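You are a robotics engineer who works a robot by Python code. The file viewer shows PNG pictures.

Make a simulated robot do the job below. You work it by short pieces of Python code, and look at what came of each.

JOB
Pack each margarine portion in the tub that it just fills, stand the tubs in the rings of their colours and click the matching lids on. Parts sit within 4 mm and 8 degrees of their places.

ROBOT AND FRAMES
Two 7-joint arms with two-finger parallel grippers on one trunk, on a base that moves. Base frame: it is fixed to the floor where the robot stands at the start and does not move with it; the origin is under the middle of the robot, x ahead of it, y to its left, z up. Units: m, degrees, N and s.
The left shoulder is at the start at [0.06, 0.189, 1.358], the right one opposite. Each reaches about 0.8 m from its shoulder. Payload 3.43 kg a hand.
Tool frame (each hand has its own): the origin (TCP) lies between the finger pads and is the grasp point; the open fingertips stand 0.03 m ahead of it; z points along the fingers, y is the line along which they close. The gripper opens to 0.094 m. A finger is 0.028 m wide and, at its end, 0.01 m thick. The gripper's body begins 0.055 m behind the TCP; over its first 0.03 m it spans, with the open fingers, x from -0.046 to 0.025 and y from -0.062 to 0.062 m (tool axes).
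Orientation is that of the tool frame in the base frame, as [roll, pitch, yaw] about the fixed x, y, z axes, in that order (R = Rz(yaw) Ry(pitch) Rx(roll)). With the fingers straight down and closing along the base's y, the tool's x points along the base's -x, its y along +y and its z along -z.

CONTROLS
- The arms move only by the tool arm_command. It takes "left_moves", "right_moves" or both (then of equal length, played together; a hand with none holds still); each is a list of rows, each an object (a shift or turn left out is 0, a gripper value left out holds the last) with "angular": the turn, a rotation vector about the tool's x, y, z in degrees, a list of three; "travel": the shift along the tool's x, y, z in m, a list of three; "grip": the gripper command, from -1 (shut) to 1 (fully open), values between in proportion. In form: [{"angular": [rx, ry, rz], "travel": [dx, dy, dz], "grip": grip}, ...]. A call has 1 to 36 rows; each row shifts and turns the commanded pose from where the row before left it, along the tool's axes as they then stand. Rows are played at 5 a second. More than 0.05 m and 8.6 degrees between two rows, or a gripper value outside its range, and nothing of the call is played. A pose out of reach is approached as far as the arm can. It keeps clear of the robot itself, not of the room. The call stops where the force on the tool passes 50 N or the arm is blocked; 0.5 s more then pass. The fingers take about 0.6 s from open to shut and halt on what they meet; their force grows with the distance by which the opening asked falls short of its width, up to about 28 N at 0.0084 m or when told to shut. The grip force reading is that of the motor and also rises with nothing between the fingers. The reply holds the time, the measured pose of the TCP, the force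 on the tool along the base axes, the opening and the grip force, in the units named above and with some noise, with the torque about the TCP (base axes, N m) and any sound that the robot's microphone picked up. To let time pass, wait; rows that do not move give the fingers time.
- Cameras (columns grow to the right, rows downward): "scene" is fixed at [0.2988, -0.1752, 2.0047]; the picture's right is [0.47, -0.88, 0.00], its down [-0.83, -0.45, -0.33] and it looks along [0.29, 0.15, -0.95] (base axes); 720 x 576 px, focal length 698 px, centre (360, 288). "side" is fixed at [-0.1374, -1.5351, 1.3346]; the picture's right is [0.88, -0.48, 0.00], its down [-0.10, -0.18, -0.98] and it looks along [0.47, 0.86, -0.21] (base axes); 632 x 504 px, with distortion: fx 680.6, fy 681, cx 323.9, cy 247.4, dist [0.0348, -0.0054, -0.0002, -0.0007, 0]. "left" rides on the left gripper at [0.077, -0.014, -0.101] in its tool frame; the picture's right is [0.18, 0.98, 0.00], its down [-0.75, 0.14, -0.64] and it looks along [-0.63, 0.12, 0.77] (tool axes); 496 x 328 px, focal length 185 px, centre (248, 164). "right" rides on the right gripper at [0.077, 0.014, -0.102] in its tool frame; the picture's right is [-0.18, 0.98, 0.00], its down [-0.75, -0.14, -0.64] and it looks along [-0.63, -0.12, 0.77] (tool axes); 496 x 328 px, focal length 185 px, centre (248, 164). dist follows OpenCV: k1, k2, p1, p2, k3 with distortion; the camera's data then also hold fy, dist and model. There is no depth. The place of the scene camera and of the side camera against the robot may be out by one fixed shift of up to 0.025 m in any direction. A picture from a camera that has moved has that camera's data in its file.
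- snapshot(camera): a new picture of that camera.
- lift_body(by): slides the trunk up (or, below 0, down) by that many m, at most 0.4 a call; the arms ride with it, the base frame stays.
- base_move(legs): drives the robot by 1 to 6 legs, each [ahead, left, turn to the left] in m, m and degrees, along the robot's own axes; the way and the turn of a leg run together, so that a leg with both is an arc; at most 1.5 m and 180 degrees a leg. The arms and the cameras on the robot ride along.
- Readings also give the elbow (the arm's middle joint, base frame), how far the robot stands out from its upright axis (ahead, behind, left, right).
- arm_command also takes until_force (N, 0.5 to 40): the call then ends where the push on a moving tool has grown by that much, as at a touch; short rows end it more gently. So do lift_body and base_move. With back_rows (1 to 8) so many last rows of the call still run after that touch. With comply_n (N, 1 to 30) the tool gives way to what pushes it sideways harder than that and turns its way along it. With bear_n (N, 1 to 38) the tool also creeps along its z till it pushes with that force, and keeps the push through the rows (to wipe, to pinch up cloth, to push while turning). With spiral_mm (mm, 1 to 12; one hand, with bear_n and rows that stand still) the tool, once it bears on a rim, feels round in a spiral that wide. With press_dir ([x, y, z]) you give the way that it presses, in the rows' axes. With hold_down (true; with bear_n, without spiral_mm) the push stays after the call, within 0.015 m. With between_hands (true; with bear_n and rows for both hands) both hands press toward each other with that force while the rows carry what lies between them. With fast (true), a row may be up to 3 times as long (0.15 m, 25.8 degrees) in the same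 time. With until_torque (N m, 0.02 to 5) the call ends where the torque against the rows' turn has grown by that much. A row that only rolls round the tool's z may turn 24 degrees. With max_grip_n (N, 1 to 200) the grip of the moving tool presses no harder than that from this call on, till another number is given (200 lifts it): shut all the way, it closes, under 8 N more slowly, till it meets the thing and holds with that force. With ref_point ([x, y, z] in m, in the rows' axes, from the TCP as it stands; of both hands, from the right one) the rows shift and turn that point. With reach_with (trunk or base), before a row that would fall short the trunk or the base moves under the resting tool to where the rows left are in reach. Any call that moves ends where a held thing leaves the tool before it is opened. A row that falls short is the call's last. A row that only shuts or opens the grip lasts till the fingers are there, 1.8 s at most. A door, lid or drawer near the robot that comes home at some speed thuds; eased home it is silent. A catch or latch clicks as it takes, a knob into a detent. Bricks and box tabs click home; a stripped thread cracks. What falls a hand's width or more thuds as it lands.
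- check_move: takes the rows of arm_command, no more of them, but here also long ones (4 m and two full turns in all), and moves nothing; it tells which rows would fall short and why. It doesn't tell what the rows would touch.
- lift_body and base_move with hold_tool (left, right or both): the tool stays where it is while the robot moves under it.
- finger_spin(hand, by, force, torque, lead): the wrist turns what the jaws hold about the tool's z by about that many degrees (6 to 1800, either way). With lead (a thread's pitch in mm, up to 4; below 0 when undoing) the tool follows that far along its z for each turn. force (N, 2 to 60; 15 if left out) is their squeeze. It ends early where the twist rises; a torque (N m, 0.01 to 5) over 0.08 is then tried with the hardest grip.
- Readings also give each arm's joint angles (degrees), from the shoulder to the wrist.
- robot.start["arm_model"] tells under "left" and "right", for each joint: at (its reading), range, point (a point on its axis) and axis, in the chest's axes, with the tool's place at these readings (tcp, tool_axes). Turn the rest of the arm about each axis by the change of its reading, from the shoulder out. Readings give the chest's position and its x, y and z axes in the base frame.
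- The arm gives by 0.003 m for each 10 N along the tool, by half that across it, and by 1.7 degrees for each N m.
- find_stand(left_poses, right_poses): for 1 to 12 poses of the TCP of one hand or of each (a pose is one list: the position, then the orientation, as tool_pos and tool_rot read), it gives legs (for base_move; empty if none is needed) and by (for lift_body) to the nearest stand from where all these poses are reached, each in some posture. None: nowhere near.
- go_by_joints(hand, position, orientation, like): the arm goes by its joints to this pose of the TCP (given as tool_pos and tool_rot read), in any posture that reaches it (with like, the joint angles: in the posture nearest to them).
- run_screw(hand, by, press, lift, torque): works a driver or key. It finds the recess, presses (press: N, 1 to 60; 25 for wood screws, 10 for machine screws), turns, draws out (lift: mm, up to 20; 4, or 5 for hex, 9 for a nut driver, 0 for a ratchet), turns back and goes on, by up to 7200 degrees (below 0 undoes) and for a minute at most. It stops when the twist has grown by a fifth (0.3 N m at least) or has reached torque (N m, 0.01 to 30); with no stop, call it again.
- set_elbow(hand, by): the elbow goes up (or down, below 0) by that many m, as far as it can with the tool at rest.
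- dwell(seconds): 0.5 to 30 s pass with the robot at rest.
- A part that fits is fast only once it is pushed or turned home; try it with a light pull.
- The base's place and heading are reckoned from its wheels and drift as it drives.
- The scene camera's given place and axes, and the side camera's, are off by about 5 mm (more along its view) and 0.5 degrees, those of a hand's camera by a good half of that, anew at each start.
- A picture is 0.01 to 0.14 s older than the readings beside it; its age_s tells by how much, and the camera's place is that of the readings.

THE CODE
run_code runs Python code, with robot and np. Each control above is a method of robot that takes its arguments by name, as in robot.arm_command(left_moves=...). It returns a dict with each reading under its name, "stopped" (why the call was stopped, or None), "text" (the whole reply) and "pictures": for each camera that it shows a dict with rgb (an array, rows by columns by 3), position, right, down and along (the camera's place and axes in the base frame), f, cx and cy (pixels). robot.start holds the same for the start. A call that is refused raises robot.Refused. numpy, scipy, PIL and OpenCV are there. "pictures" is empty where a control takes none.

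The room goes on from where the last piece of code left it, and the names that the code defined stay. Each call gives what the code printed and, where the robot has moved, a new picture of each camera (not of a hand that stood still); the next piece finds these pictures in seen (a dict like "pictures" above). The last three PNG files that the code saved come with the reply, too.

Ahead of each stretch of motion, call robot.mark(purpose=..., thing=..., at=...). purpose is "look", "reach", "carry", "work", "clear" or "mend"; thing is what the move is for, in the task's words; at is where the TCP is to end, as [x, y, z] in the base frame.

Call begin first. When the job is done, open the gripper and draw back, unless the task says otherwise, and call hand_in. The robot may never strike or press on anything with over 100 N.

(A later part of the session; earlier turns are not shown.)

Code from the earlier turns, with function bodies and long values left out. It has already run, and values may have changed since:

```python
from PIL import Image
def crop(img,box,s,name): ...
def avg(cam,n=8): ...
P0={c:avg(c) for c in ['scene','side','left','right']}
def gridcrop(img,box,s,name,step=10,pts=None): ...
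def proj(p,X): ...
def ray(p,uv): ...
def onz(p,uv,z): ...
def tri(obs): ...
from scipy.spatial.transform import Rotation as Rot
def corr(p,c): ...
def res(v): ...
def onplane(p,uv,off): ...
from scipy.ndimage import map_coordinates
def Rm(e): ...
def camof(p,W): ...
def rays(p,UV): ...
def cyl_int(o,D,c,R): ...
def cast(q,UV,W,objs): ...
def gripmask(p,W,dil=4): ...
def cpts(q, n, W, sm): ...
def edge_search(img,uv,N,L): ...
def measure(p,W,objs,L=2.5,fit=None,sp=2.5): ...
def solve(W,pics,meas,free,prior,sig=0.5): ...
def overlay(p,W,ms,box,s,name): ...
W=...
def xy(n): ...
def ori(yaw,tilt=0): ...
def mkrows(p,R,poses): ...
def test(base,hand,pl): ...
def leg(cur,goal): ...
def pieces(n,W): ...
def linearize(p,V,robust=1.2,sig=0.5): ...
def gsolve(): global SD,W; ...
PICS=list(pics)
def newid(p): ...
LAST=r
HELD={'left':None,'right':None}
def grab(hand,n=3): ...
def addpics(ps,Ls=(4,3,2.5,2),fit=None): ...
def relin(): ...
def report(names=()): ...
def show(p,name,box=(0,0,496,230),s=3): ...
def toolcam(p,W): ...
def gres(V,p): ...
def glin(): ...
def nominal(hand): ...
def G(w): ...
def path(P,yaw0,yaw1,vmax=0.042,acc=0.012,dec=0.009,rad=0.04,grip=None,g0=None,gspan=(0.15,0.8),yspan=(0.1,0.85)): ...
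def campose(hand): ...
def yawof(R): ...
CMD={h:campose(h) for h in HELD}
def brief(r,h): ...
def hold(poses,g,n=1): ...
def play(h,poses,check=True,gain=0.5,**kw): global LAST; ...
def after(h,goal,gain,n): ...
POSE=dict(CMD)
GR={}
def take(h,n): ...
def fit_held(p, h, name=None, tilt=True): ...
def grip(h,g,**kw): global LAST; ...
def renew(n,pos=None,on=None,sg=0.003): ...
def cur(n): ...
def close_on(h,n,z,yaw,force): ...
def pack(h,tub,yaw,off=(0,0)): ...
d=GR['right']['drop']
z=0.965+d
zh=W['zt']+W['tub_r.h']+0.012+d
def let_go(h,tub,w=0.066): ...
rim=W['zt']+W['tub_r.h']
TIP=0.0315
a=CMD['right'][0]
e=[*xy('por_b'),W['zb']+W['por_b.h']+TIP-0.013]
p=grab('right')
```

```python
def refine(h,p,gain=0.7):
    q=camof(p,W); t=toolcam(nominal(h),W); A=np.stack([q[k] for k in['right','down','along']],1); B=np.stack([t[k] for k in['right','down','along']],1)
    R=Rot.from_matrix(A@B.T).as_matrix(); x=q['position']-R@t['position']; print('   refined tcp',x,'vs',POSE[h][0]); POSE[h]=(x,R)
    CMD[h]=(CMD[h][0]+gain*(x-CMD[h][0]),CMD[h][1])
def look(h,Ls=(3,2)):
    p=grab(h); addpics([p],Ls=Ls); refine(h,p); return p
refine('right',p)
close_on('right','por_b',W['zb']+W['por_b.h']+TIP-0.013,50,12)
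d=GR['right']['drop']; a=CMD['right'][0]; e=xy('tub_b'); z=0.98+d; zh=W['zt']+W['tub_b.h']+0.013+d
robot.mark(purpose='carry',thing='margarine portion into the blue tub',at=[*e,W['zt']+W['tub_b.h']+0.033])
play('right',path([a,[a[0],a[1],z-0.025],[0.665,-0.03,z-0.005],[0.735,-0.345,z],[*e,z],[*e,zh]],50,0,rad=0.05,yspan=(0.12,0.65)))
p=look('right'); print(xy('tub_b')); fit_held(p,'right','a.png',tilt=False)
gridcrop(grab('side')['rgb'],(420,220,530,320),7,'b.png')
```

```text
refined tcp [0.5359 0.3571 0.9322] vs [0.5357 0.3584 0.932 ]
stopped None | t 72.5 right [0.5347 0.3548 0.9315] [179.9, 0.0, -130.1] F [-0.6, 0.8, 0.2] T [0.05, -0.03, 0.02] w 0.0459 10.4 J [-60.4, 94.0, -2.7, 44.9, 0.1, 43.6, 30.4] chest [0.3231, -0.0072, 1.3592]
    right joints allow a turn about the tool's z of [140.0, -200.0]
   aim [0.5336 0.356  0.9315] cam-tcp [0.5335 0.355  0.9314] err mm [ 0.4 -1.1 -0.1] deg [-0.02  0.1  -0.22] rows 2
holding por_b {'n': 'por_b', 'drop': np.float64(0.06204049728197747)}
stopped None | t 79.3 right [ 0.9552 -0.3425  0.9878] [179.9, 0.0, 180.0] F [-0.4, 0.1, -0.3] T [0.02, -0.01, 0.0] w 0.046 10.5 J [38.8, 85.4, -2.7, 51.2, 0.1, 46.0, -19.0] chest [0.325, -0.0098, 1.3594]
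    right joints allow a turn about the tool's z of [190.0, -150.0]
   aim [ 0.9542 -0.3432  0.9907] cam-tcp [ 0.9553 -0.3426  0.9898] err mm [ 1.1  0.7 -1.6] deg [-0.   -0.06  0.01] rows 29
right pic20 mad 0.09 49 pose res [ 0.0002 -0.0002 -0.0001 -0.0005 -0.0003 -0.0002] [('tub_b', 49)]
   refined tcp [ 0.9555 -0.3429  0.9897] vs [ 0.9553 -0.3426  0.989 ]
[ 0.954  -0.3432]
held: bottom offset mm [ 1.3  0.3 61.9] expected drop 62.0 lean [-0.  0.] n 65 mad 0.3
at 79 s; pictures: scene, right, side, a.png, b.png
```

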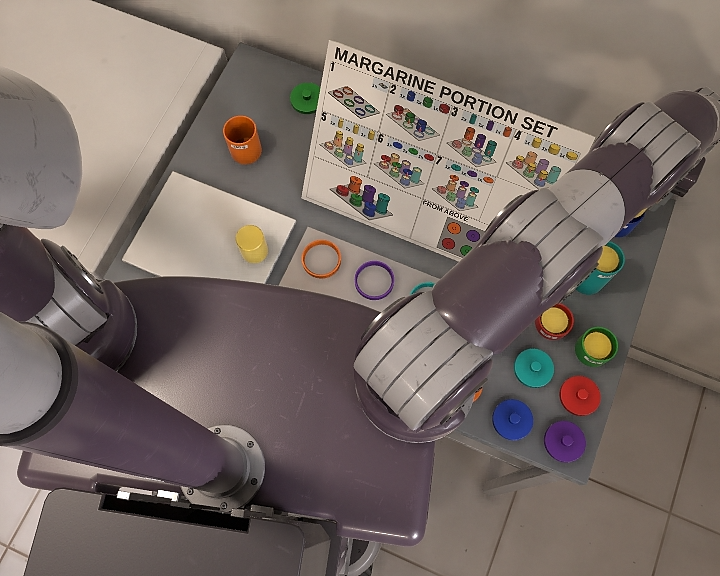

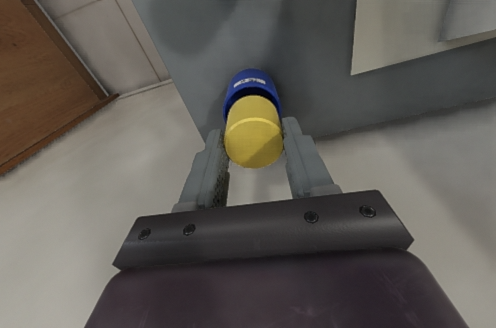

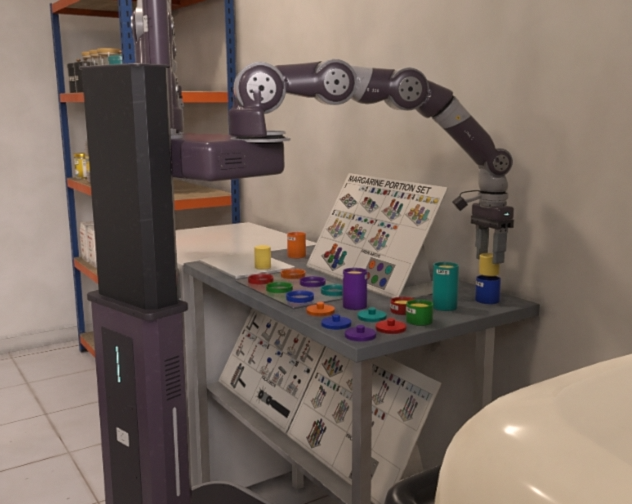

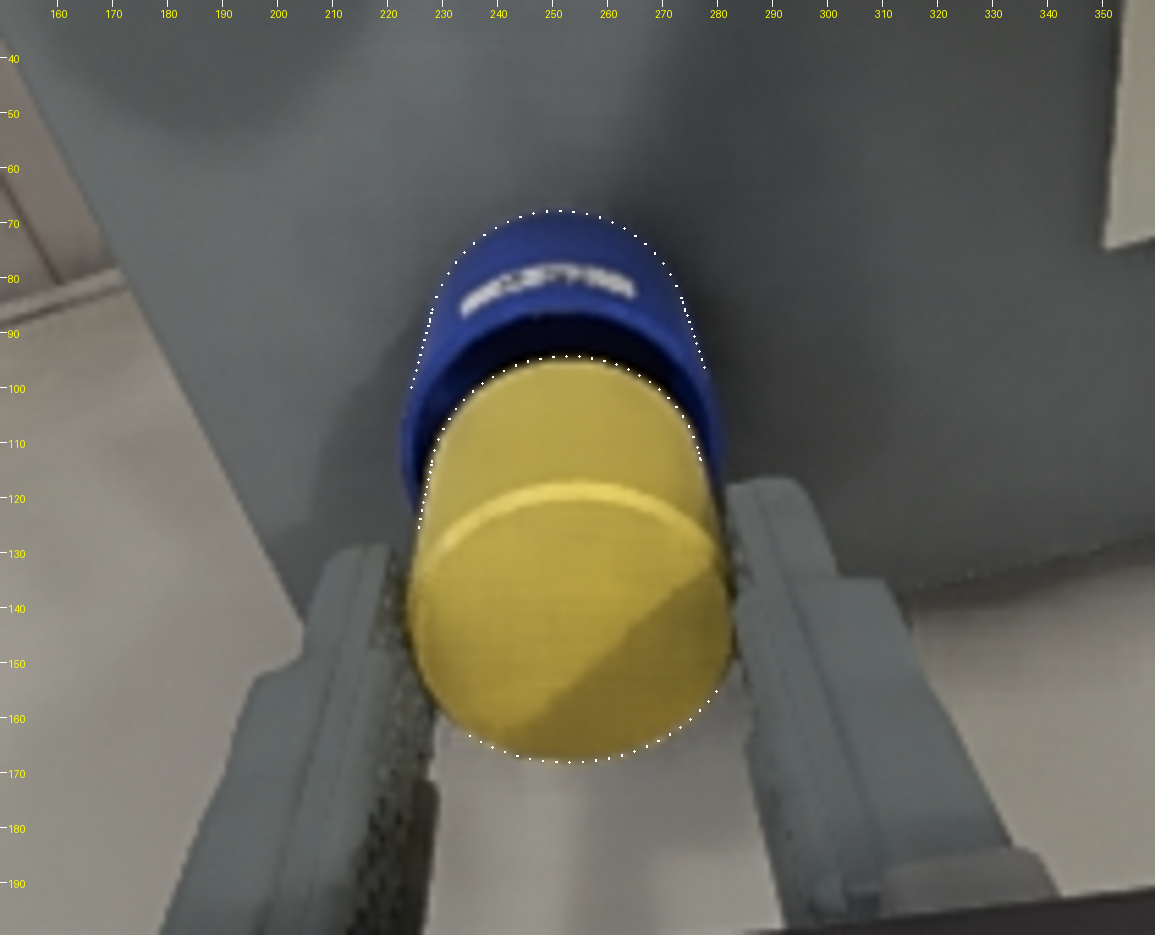

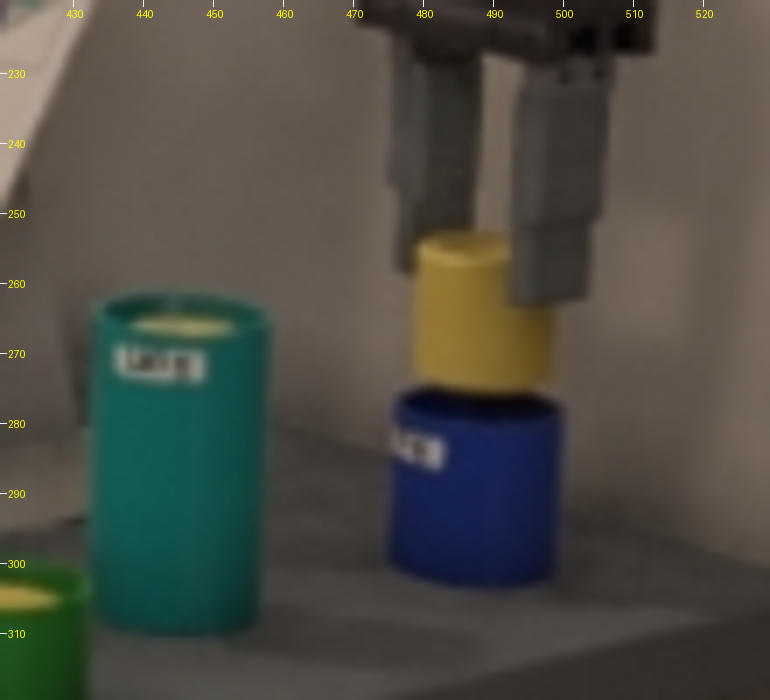

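```python
def let_go(h,tub,w=0.066):
    n=cur(tub)
    robot.mark(purpose='clear',thing='margarine portion',at=CMD[h][0].tolist())
    grip(h,G(w)); HELD[h]=None; m=renew(n)
    p=look(h); print(xy(n),xy(m)); gridcrop(p['rgb'],(150,50,360,210),4,'a.png')
def pack(h,tub,yaw,off=(0,0),w=0.066):
    n=cur(tub); rim=W['zt']+W[tub+'.h']; e=xy(n)+off; a=CMD[h][0]; ze=rim+TIP+0.002
    play(h,path([a,[*e,max(a[2]-0.012,ze+0.005)],[*e,ze]],yaw,yaw,vmax=0.02),until_force=5)
    if LAST['stopped'] and POSE[h][0][2]>ze+0.002: raise RuntimeError('touch')
    let_go(h,tub,w)
pack('right','tub_b',0,(0.0003,-0.0002),0.076)
CMD['left']=campose('left'); POSE['left']=CMD['left']
a=CMD['left'][0]; e=[*xy('por_o'),W['zb']+W['por_o.h']+TIP-0.013]
robot.mark(purpose='reach',thing='margarine portion for the orange tub',at=e)
play('left',path([a,[e[0],e[1],1.02],e],yawof(CMD['left'][1]),10,rad=0.04,grip=G(0.068),g0=1))
p=look('left'); print(xy('por_o')); show(p,'b.png',s=2); glin(); gsolve(); report()
```

```text
stopped None | t 81.5 right [ 0.9531 -0.3434  0.9501] [179.9, 0.1, 180.0] F [-0.2, -0.3, -1.3] T [-0.01, -0.02, 0.05] w 0.046 10.5 J [38.9, 93.3, -3.6, 43.6, 0.1, 46.5, -19.1] chest [0.325, -0.0099, 1.3594]
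    right joints allow a turn about the tool's z of [190.0, -150.0]
   aim [ 0.9543 -0.3434  0.9492] cam-tcp [ 0.9539 -0.3431  0.9498] err mm [-0.7  0.1  0.7] deg [ 0.13 -0.11  0.06] rows 4
stopped None | t 82.0 right [ 0.9533 -0.3439  0.9501] [179.9, 0.0, 180.0] F [0.6, 0.3, -0.3] T [-0.01, 0.02, -0.02] w 0.076 0.0 J [38.9, 93.7, -3.8, 43.1, 0.1, 46.9, -19.2] chest [0.3248, -0.0098, 1.3594]
    left_mean force [-0.1, -0.05, 0.14]
    right_mean force [-0.04, 0.31, -0.25]
    right joints allow a turn about the tool's z of [190.0, -150.0]
   aim [ 0.954  -0.3433  0.9496] cam-tcp [ 0.9541 -0.3435  0.9497] err mm [-0.2 -0.4  0.3] deg [ 0.06 -0.    0.03] rows 1
right pic21 mad 0.14 110 pose res [ 0.     -0.     -0.0008 -0.0002  0.0013 -0.    ] [('tub_b1', 110)]
   refined tcp [ 0.954  -0.3436  0.9488] vs [ 0.9538 -0.3437  0.9499]
[ 0.9539 -0.3432] [ 0.9532 -0.3426]
stopped None | t 86.5 left [0.5999 0.1978 0.9464] [-179.8, 0.1, -170.1] F [-0.6, -0.1, -0.2] T [-0.02, -0.01, -0.01] w 0.0678 0.0 J [-17.4, 51.0, 38.1, 98.5, -1.3, -7.8, 8.8] chest [0.3263, -0.0112, 1.356]
    left joints allow a turn about the tool's z of [180.0, -320.0]
   aim [0.5997 0.1956 0.9467] cam-tcp [0.5997 0.197  0.9466] err mm [ 0.1  1.8 -0.1] deg [-0.21 -0.2  -0.13] rows 17
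left pic22 mad 0.27 336 pose res [-0.      0.0009  0.0004  0.0006  0.0004  0.0006] [('ring_r', 50), ('ring_p', 63), ('ring_o', 126), ('por_o', 97)]
   refined tcp [0.5997 0.1983 0.947 ] vs [0.5998 0.1973 0.9465]
[0.5997 0.1953]
left [ 0.0018  0.0005 -0.0028 -0.001  -0.0016  0.0002] [0.0002 0.0005 0.0008]
right [-0.0041 -0.0032  0.001   0.0041 -0.0047 -0.0014] [0.0001 0.0005 0.0008]
{'zt': 0.86, 'zb': 0.8695, 'zp': 0.8636, 'Rt': 0.029, 'Rp': 0.0233, 'Rl': 0.0322, 'Hl': 0.0071, 'Rk': 0.0077, 'Hk': 0.0201, 'Rro': 0.034, 'Rri': 0.03, 'Hr': 0.0109, 'fr0.0': -0.0023, 'fr0.1': 0.0029, 'fr0.5': 0.0003}
at 87 s; pictures: scene, right, left, side, a.png, b.png
```

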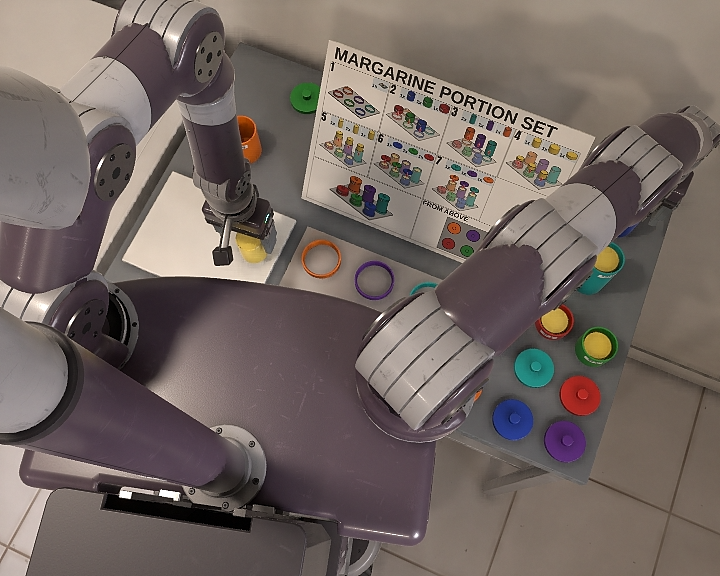

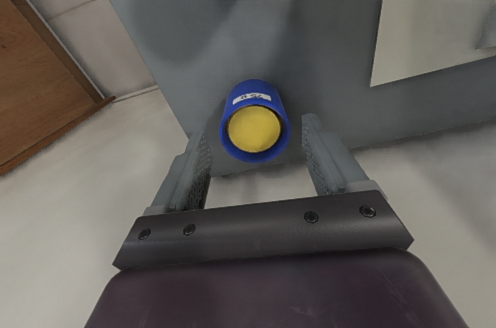

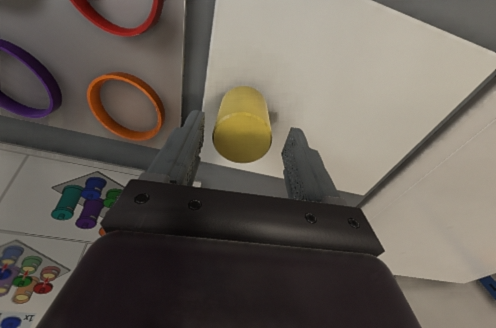

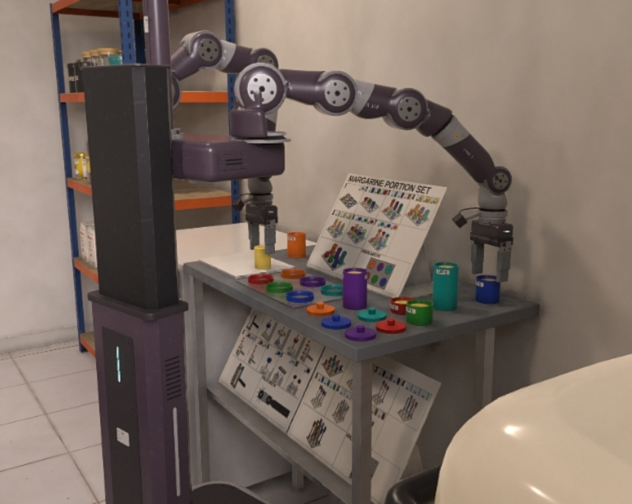

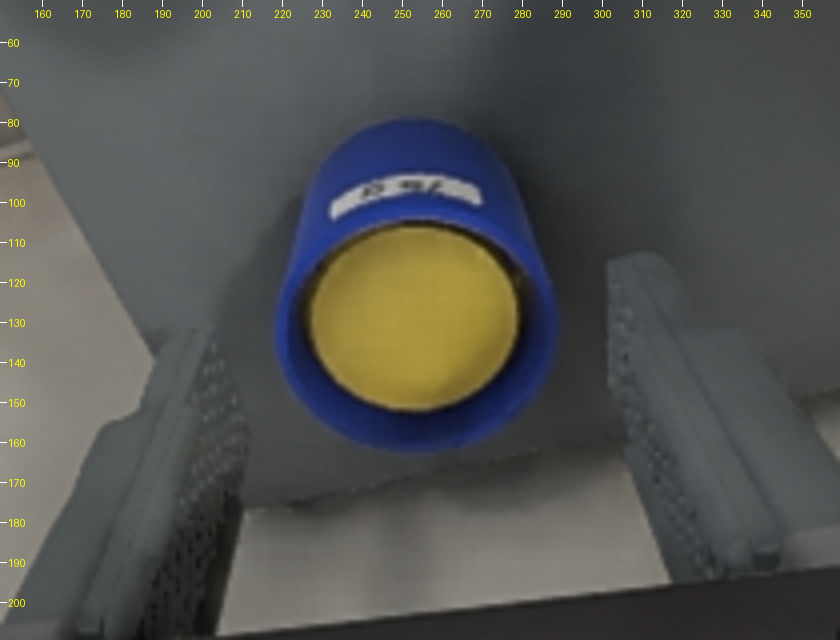

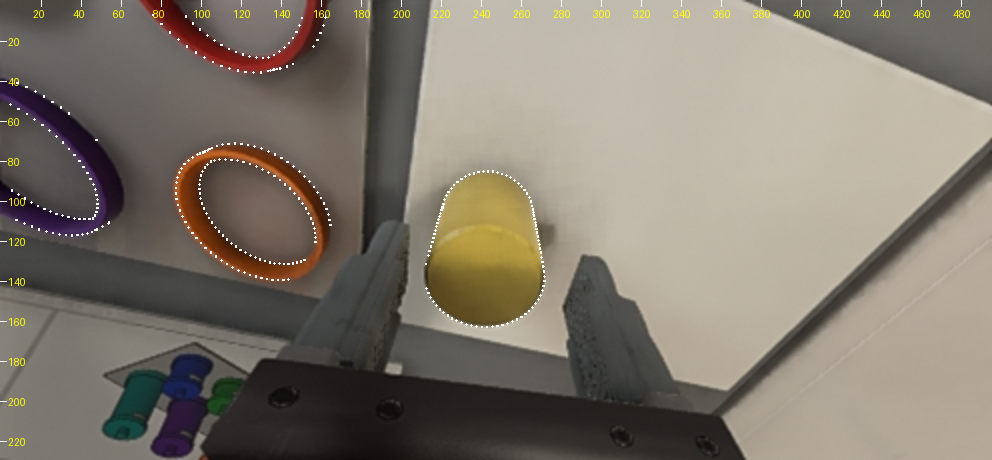

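```python
def look(h,Ls=(3,2)):
    p=grab(h); addpics([p],Ls=Ls); glin(); gsolve(); refine(h,p); return p
print(nominal('left')['position'],nominal('right')['position'])
refine('left',p)
close_on('left','por_o',W['zb']+W['por_o.h']+TIP-0.013,10,12)
d=GR['left']['drop']; a=CMD['left'][0]; e=xy('tub_o'); zh=W['zt']+W['tub_o.h']+0.015+d
robot.mark(purpose='carry',thing='margarine portion into the orange tub',at=[*e,W['zt']+W['tub_o.h']+0.033])
play('left',path([a,[a[0],a[1],zh+0.005],[*e,zh]],10,10,rad=0.06))
p=look('left'); print(xy('tub_o')); fit_held(p,'left','a.png',tilt=False)
gridcrop(grab('side')['rgb'],(245,170,355,270),7,'b.png')
```

```text
[ 0.0769 -0.0145 -0.1009] [ 0.0773  0.0144 -0.1019]
   refined tcp [0.5999 0.198  0.9471] vs [0.5997 0.1983 0.947 ]
stopped None | t 88.1 left [0.5997 0.1971 0.946 ] [179.9, -0.1, -170.0] F [-1.3, -0.5, 2.2] T [-0.04, -0.06, 0.02] w 0.046 11.1 J [-18.2, 50.8, 38.5, 98.0, 0.7, -7.3, 7.7] chest [0.3262, -0.0113, 1.3561]
    left joints allow a turn about the tool's z of [180.0, -320.0]
   aim [0.6    0.1951 0.9466] cam-tcp [0.6001 0.1949 0.9469] err mm [-0.   0.6 -0. ] deg [0.07 0.12 0.04] rows 2
holding por_o {'n': 'por_o', 'drop': np.float64(0.07705669775830715)}
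stopped None | t 90.8 left [0.7657 0.3156 1.0231] [-180.0, -0.2, -170.0] F [0.7, -0.8, -1.5] T [-0.01, -0.02, -0.03] w 0.046 10.3 J [-3.9, 57.3, 19.9, 71.6, -0.2, 31.3, -5.8] chest [0.3272, -0.0104, 1.3556]
    left joints allow a turn about the tool's z of [160.0, -170.0]
   aim [0.7671 0.3159 1.023 ] cam-tcp [0.7649 0.315  1.0238] err mm [-1.9 -0.6  0.6] deg [-0.05  0.18 -0.09] rows 11
left pic23 mad 0.12 43 pose res [ 0.0004  0.0002 -0.0001  0.0005 -0.0012  0.    ] [('tub_o', 43)]
   refined tcp [0.7656 0.3153 1.0237] vs [0.7652 0.3153 1.0235]
[0.7669 0.3158]
held: bottom offset mm [ 0.6  0.3 76. ] expected drop 77.1 lean [-0.  0.] n 72 mad 0.21
at 91 s; pictures: scene, left, side, a.png, b.png
```

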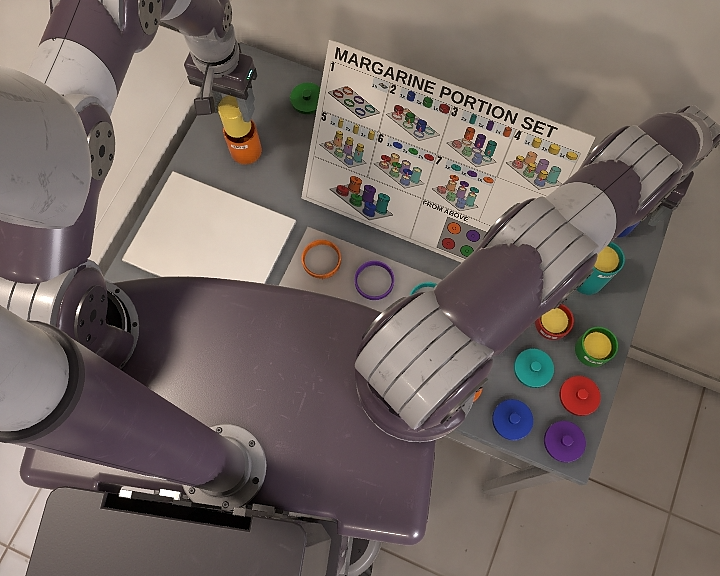

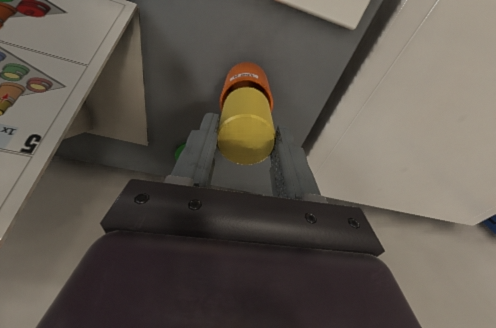

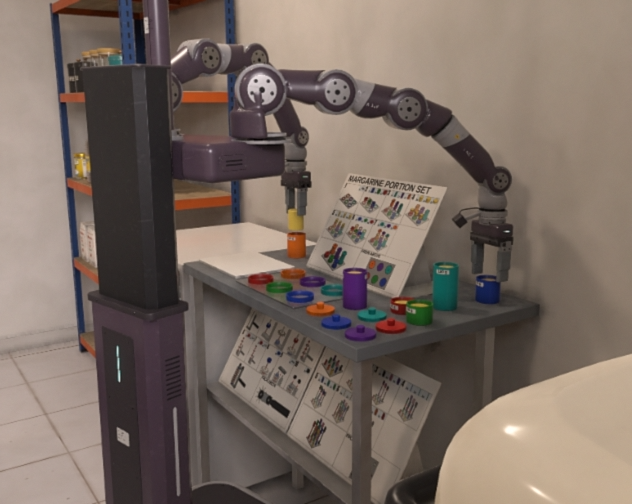

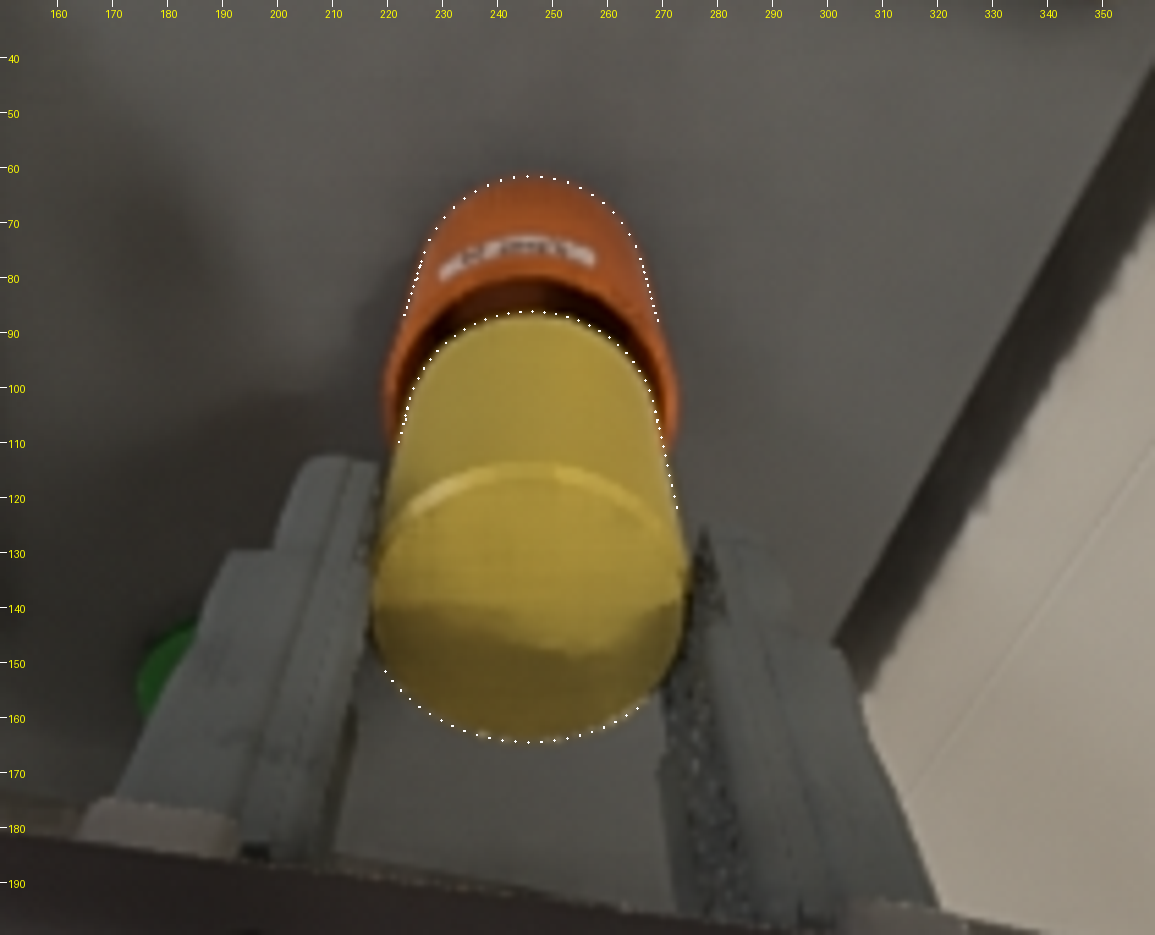

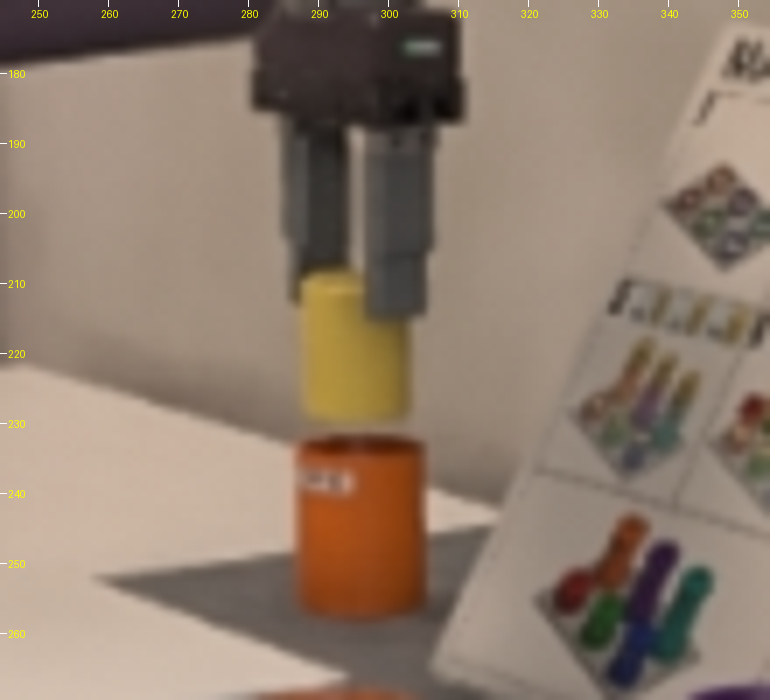

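```python
pack('left','tub_o',10,(0.0003,0),0.076)
import shutil; shutil.copy('a.png','c.png')
n=cur('tub_o'); e=[*xy(n),W['zt']+W['tub_o.h']+TIP-0.028]
robot.mark(purpose='reach',thing='orange tub',at=e)
play('left',hold(path([CMD['left'][0],e],10,10),-1),max_grip_n=18); take('left',n)
d=GR['left']['drop']; a=CMD['left'][0]; e=xy('ring_o'); zh=W['zp']+W['Hr']+0.010+d
robot.mark(purpose='carry',thing='orange tub into the orange ring',at=[*e,W['zp']+d])
play('left',path([a,[a[0],a[1],zh+0.015],[0.665,0.24,zh+0.02],[*e,zh+0.018],[*e,zh]],10,5,rad=0.05))
p=look('left'); print(xy('ring_o')); fit_held(p,'left','a.png',tilt=False)
gridcrop(grab('side')['rgb'],(245,200,355,300),7,'b.png')
```

```text
stopped None | t 93.7 left [0.7675 0.316  0.9631] [-180.0, -0.2, -170.0] F [-0.3, -0.2, -0.6] T [0.0, 0.01, 0.0] w 0.046 10.4 J [-3.7, 67.5, 19.5, 64.1, -0.2, 28.9, -5.9] chest [0.3273, -0.0103, 1.3556]
    left joints allow a turn about the tool's z of [160.0, -170.0]
   aim [0.7672 0.3158 0.9645] cam-tcp [0.7685 0.3178 0.9632] err mm [ 0.9  1.3 -1.4] deg [-0.03  0.09  0.01] rows 5
stopped None | t 94.2 left [0.7677 0.3159 0.9634] [179.9, -0.2, -170.0] F [0.8, -0.2, 0.4] T [-0.01, 0.02, 0.01] w 0.0759 0.1 J [-3.8, 67.6, 19.4, 64.0, -0.3, 29.1, -5.8] chest [0.3272, -0.0105, 1.3556]
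    left_mean force [-0.08, 0.21, -0.4]
    right_mean force [-0.15, -0.03, -0.25]
    left joints allow a turn about the tool's z of [160.0, -170.0]
   aim [0.7677 0.3164 0.9639] cam-tcp [0.7687 0.3176 0.9634] err mm [ 0.6  0.5 -0.4] deg [0.02 0.1  0.  ] rows 1
left pic24 mad 0.1 117 pose res [-0.0003  0.0002 -0.0003  0.0001  0.002   0.0004] [('lid_g', 6), ('tub_o1', 111)]
   refined tcp [0.768  0.3176 0.963 ] vs [0.7683 0.3169 0.9634]
[0.7669 0.3156] [0.7663 0.3164]
stopped None | t 96.2 left [0.7672 0.3149 0.9348] [-180.0, -0.1, -170.0] F [-0.3, 0.3, 0.0] T [-0.03, 0.03, 0.01] w 0.0568 13.2 J [-3.9, 72.4, 19.2, 60.6, -0.2, 27.7, -5.8] chest [0.3272, -0.0103, 1.3556]
    left joints allow a turn about the tool's z of [160.0, -170.0]
   aim [0.7663 0.3164 0.9343] cam-tcp [0.7656 0.314  0.9343] err mm [-0.1 -2.   0.2] deg [ 0.03  0.1  -0.1 ] rows 5
holding tub_o1 {'n': 'tub_o1', 'drop': np.float64(0.07429005306550007)}
stopped None | t 99.1 left [0.6419 0.0842 0.9587] [179.9, 0.3, -174.7] F [-0.3, 0.4, -1.5] T [0.0, -0.01, -0.02] w 0.0561 15.9 J [-37.4, 50.0, 37.0, 88.3, -1.9, 4.2, 24.8] chest [0.3268, -0.0113, 1.3556]
    left joints allow a turn about the tool's z of [350.0, -150.0]
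   aim [0.6414 0.0846 0.959 ] cam-tcp [0.6423 0.0845 0.9581] err mm [ 0.8 -0.2 -0.6] deg [ 0.07 -0.34  0.24] rows 12
left pic25 mad 0.3 325 pose res [-0.0002 -0.      0.0004 -0.0019  0.001   0.0004] [('ring_r', 46), ('ring_t', 111), ('ring_p', 148), ('ring_o', 20)]
   refined tcp [0.642  0.0843 0.9584] vs [0.6422 0.0844 0.9583]
[0.6414 0.0846]
held: bottom offset mm [-0.7  0.4 74.5] expected drop 74.3 lean [-0.  0.] n 69 mad 0.21
at 99 s; pictures: scene, left, side, c.png, a.png, b.png
```

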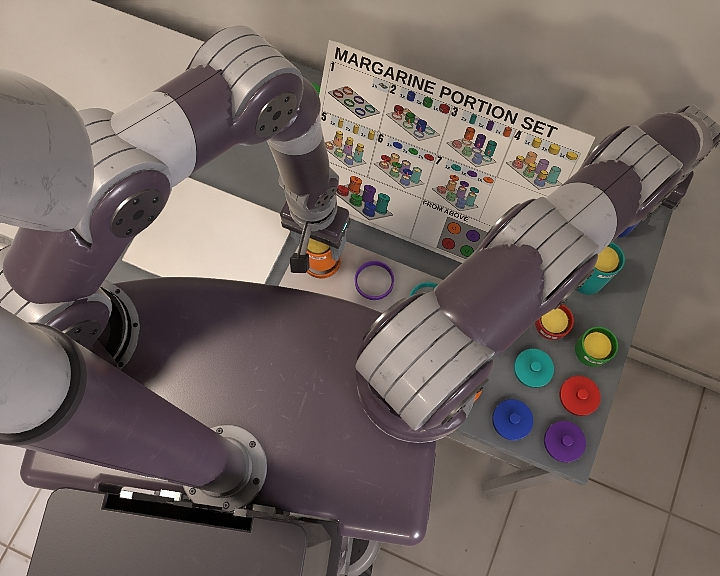

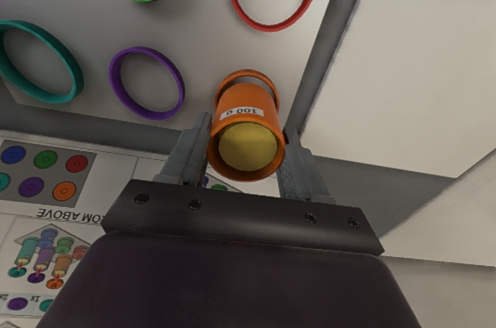

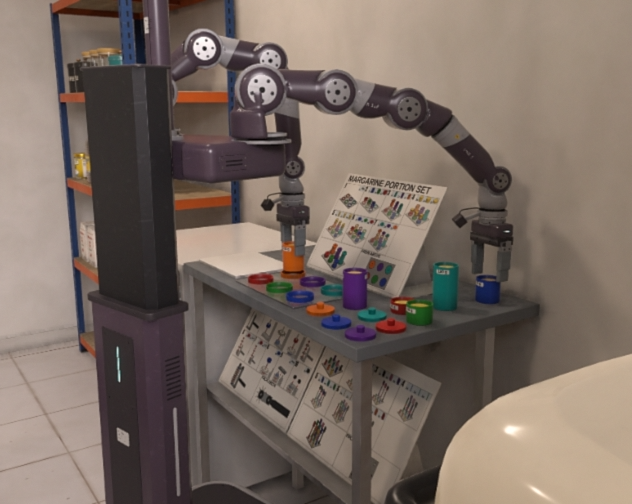

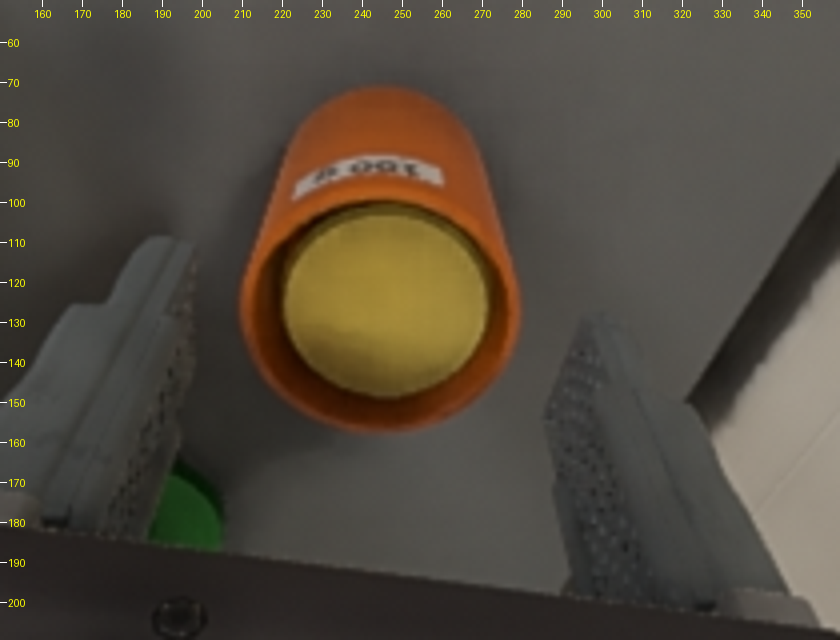

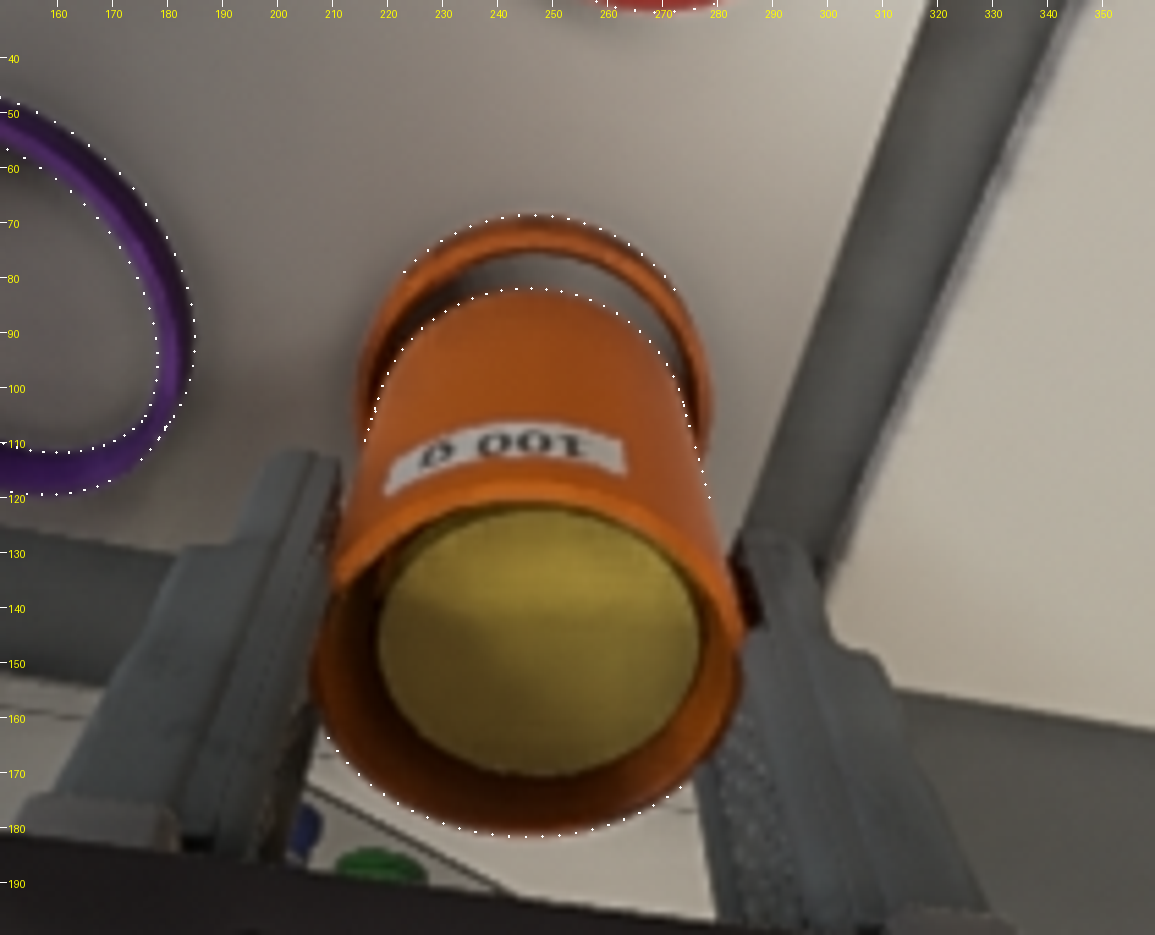

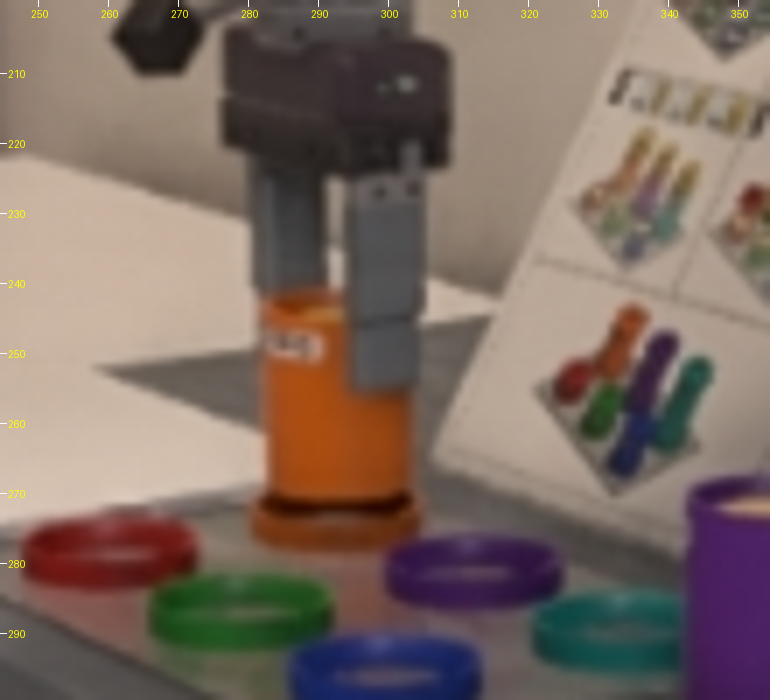

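```python
def label_az(p,c,ztop):
    q=camof(p,W); A=np.radians(np.arange(90,290,1.)); Z=ztop-np.arange(0.002,0.026,0.0005)
    X=np.array([[c[0]+.029*np.cos(a),c[1]+.029*np.sin(a),z] for z in Z for a in A]); uv=proj(q,X)
    im=np.stack([map_coordinates(p['rgb'][...,k].astype(float),[uv[:,1],uv[:,0]],order=1) for k in range(3)],-1).reshape(len(Z),len(A),3)
    vis=((q['position'][:2]-c)@np.array([np.cos(A),np.sin(A)]))>0.029
    im[:,~vis]*=0.3; wh=(im.min(-1)>0.62*im.max(-1))&(im.min(-1)>70); col=np.where((wh.sum(0)>=4)&vis)[0]
    return im,(col.min()+90,col.max()+90) if len(col) else None
byid={q.get('id'):q for q in PICS}; rowsim=[]
for n,pid in [('tub_t1','pic9'),('tub_p1','pic12'),('tub_g1','pic15'),('tub_r1','pic18'),('tub_b1','pic21'),('tub_o1','pic24')]:
    im,a=label_az(byid[pid],xy(n),W['zt']+W[n[:5]+'.h']); im2,b=label_az(P0['scene'],xy(n[:5]),W['zt']+W[n[:5]+'.h']); print(n,a,b); rowsim.append(np.hstack([im,im2]))
im,a=label_az(p,POSE['left'][0][:2]+[.0007,.0004],POSE['left'][0][2]-0.0745+W['tub_o.h']); print('held',a); rowsim.append(np.hstack([im,im]))
Image.fromarray(np.vstack(rowsim).astype(np.uint8)).resize((1200,1008)).save('a.png')
v=xy('ring_o')+xy('ring_r')-xy('ring_t')-xy('ring_b'); print('rack yaw',np.degrees(np.arctan2(v[1],v[0]))-90)
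gridcrop(p['rgb'],(0,130,260,328),5,'b.png'); gridcrop(byid['pic3']['rgb'],(400,60,496,120),12,'c.png')
```

```text
tub_t1 (np.int64(104), np.int64(240)) (np.int64(184), np.int64(251))
tub_p1 (np.int64(107), np.int64(244)) (np.int64(102), np.int64(259))
tub_g1 (np.int64(109), np.int64(241)) (np.int64(155), np.int64(220))
tub_r1 (np.int64(104), np.int64(234)) (np.int64(152), np.int64(213))
tub_b1 (np.int64(144), np.int64(207)) (np.int64(144), np.int64(254))
tub_o1 (np.int64(176), np.int64(236)) (np.int64(176), np.int64(234))
held (np.int64(126), np.int64(232))
rack yaw 4.933725579550952
at 99 s; pictures: a.png, b.png, c.png
```

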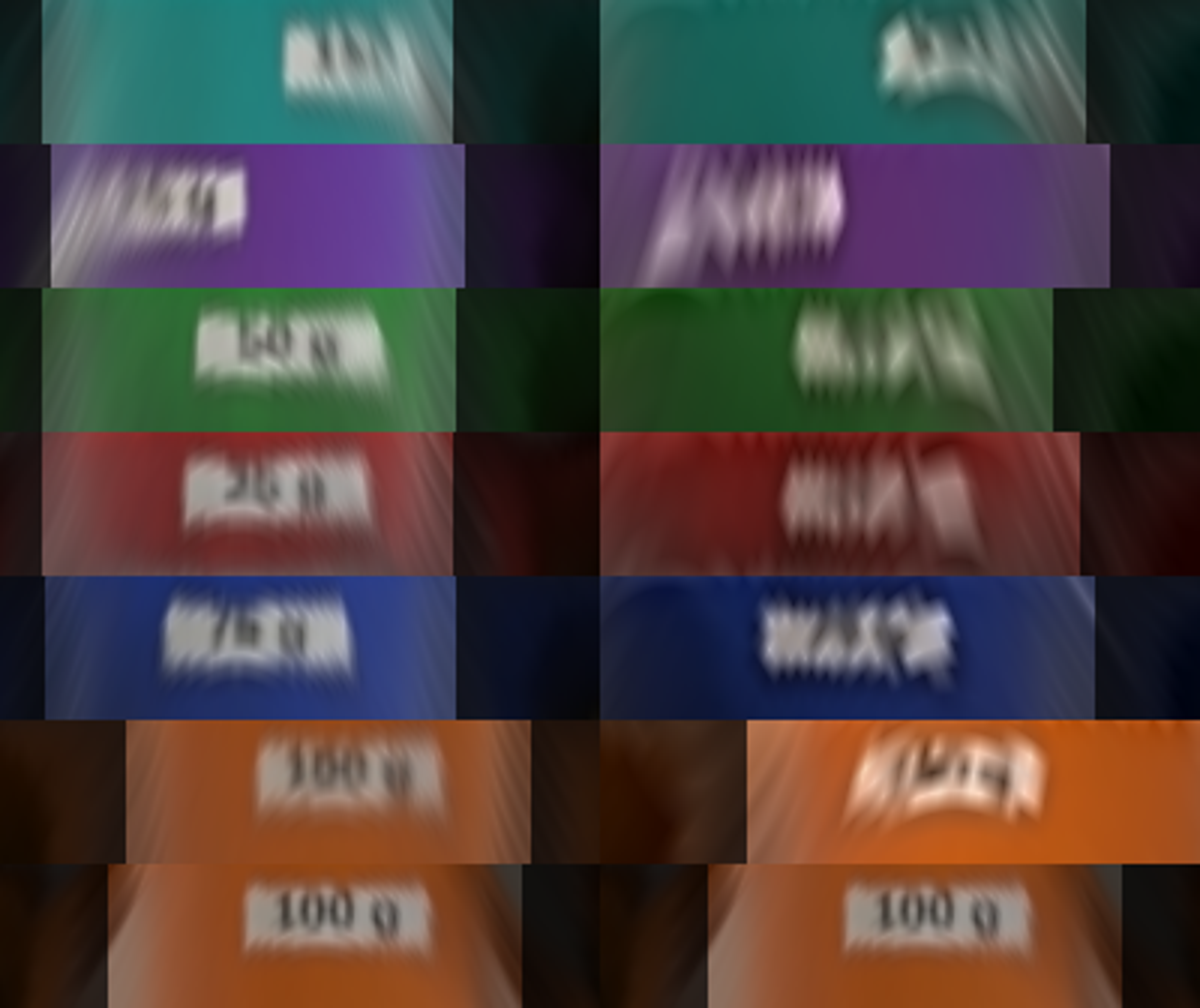

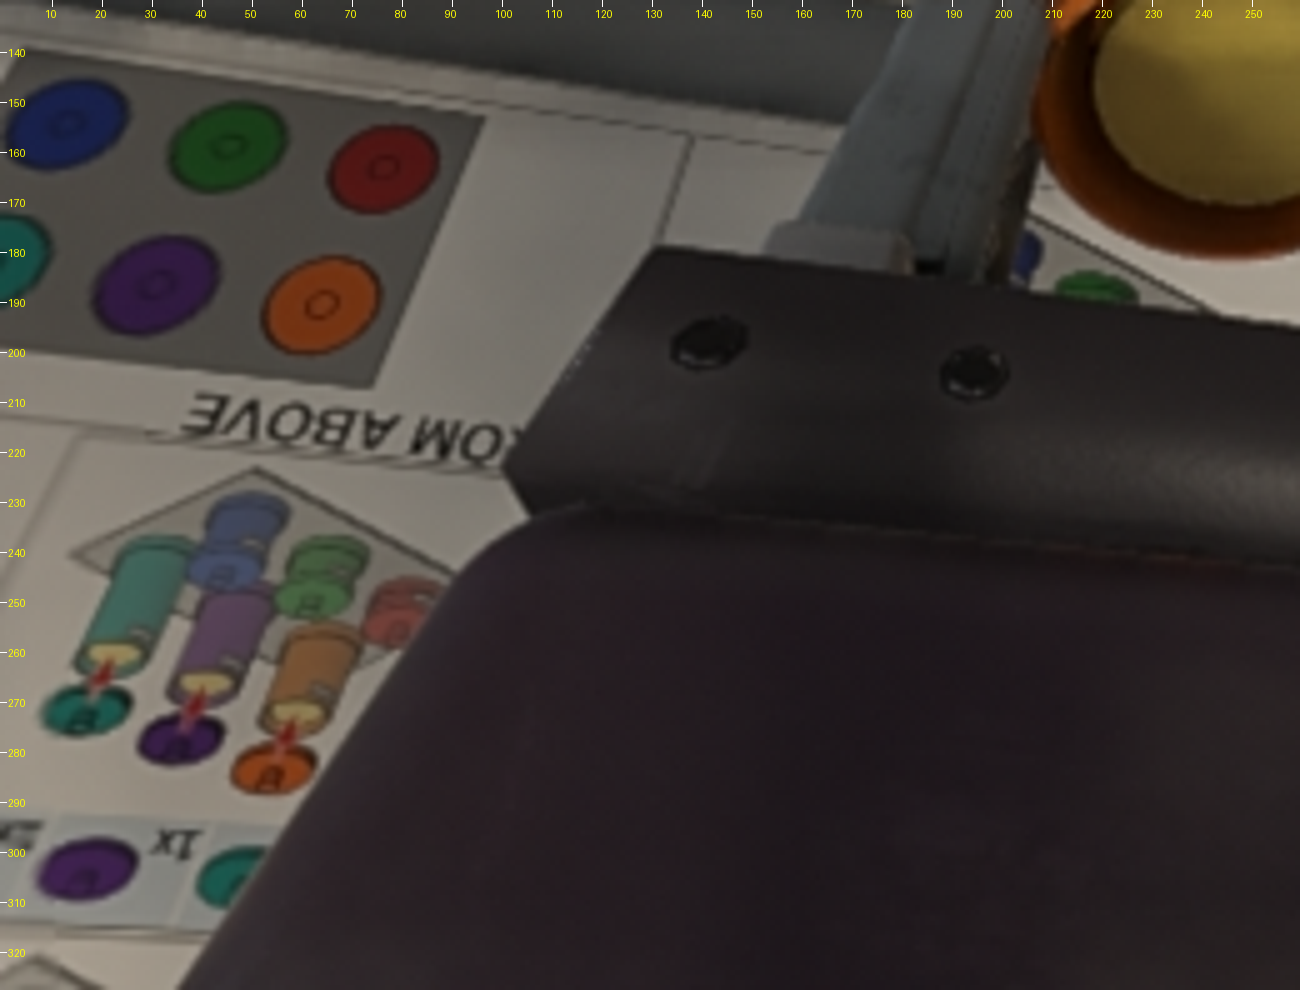

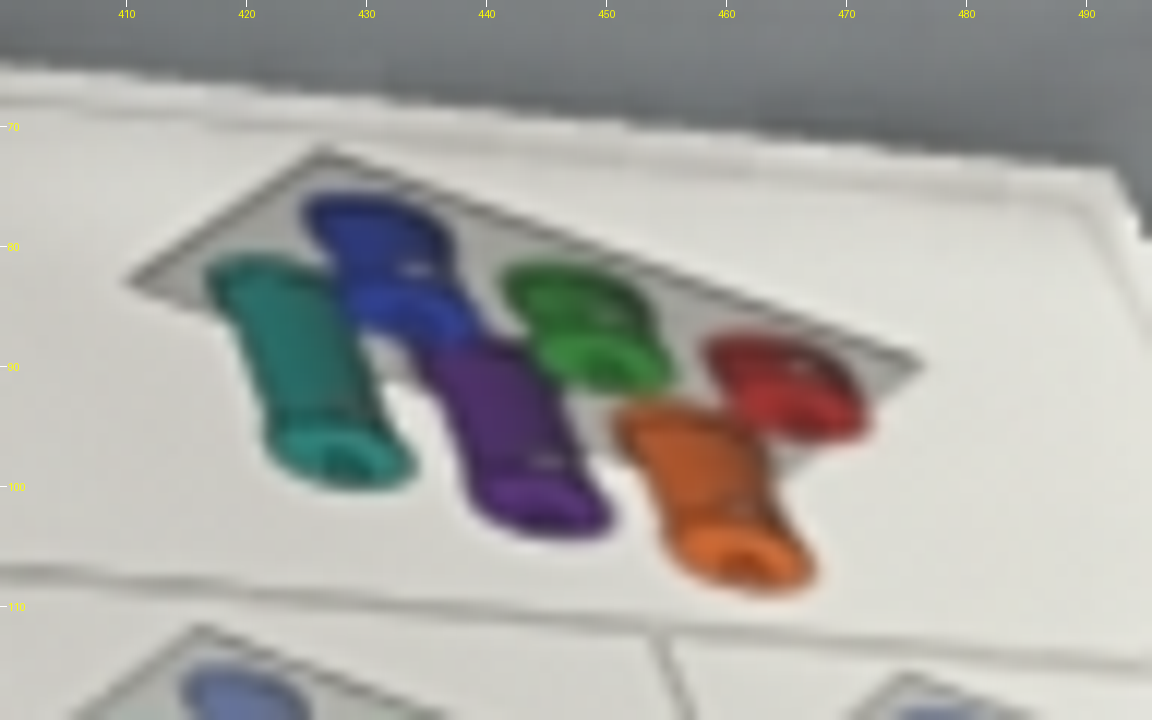

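```python
TURN={'t':-30.2,'p':43.2,'g':-1.5,'r':3,'b':9.3}
def seat(h,c,yaw0,yaw1):
    v=GR[h]['v']; d=GR[h]['drop']; e=xy('ring_'+c)-(ori(yaw1)@[v[0],v[1],0])[:2]; a=CMD[h][0]; zb=W['zp']+d
    if abs(yaw1-yaw0)>3: ps=path([a,[*e,a[2]-0.007]],yaw0,yaw1,yspan=(0,1))+path([[*e,a[2]-0.007],[*e,zb-0.002]],yaw1,yaw1,vmax=0.004)
    else: ps=path([a,[*e,a[2]-0.004],[*e,zb-0.002]],yaw0,yaw1,vmax=0.004,rad=0.002)
    play(h,ps,until_force=4); print('height over seat',POSE[h][0][2]-zb); return POSE[h][0][2]-zb
dz=seat('left','o',5,-12.3)
p=look('left'); fit_held(p,'left','a.png',tilt=False)
gridcrop(grab('side')['rgb'],(245,200,355,300),7,'b.png')
```

```text
stopped stopped in row 10 (left hand): the force on the tool changed by as much as was asked; the commanded pose now lies on the row's line, as far along as the tool got | t 101.7 left [0.6403 0.085  0.9387] [179.8, 0.0, 168.0] F [-0.5, 0.2, -0.2] T [-0.01, 0.06, 0.03] w 0.0561 15.6 J [-37.4, 54.0, 36.0, 86.4, -2.3, 3.5, 7.8] chest [0.3267, -0.0113, 1.3556]
    left joints allow a turn about the tool's z of [340.0, -330.0]
    stopped in row 10 (left hand) the force on the tool changed by as much as was asked; the commanded pose now lies on the row's line, as far along as the tool got
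   aim [0.6406 0.0844 0.936 ] cam-tcp [0.6393 0.0834 0.9394] err mm [-0.9 -0.3  3.2] deg [0.09 0.12 0.11] rows 10
height over seat 0.001194387104487049
left pic26 mad 0.33 352 pose res [ 0.0006  0.001   0.0005  0.001  -0.0011  0.0003] [('ring_b', 8), ('ring_g', 57), ('ring_r', 47), ('ring_t', 140), ('ring_p', 96), ('tub_t1', 4)]
   refined tcp [0.6401 0.0847 0.94  ] vs [0.6397 0.0841 0.9391]
held: bottom offset mm [ 6.3 -1.2 67.4] expected drop 74.3 lean [-0.  0.] n 68 mad 1.27
at 102 s; pictures: scene, left, side, a.png, b.png
```

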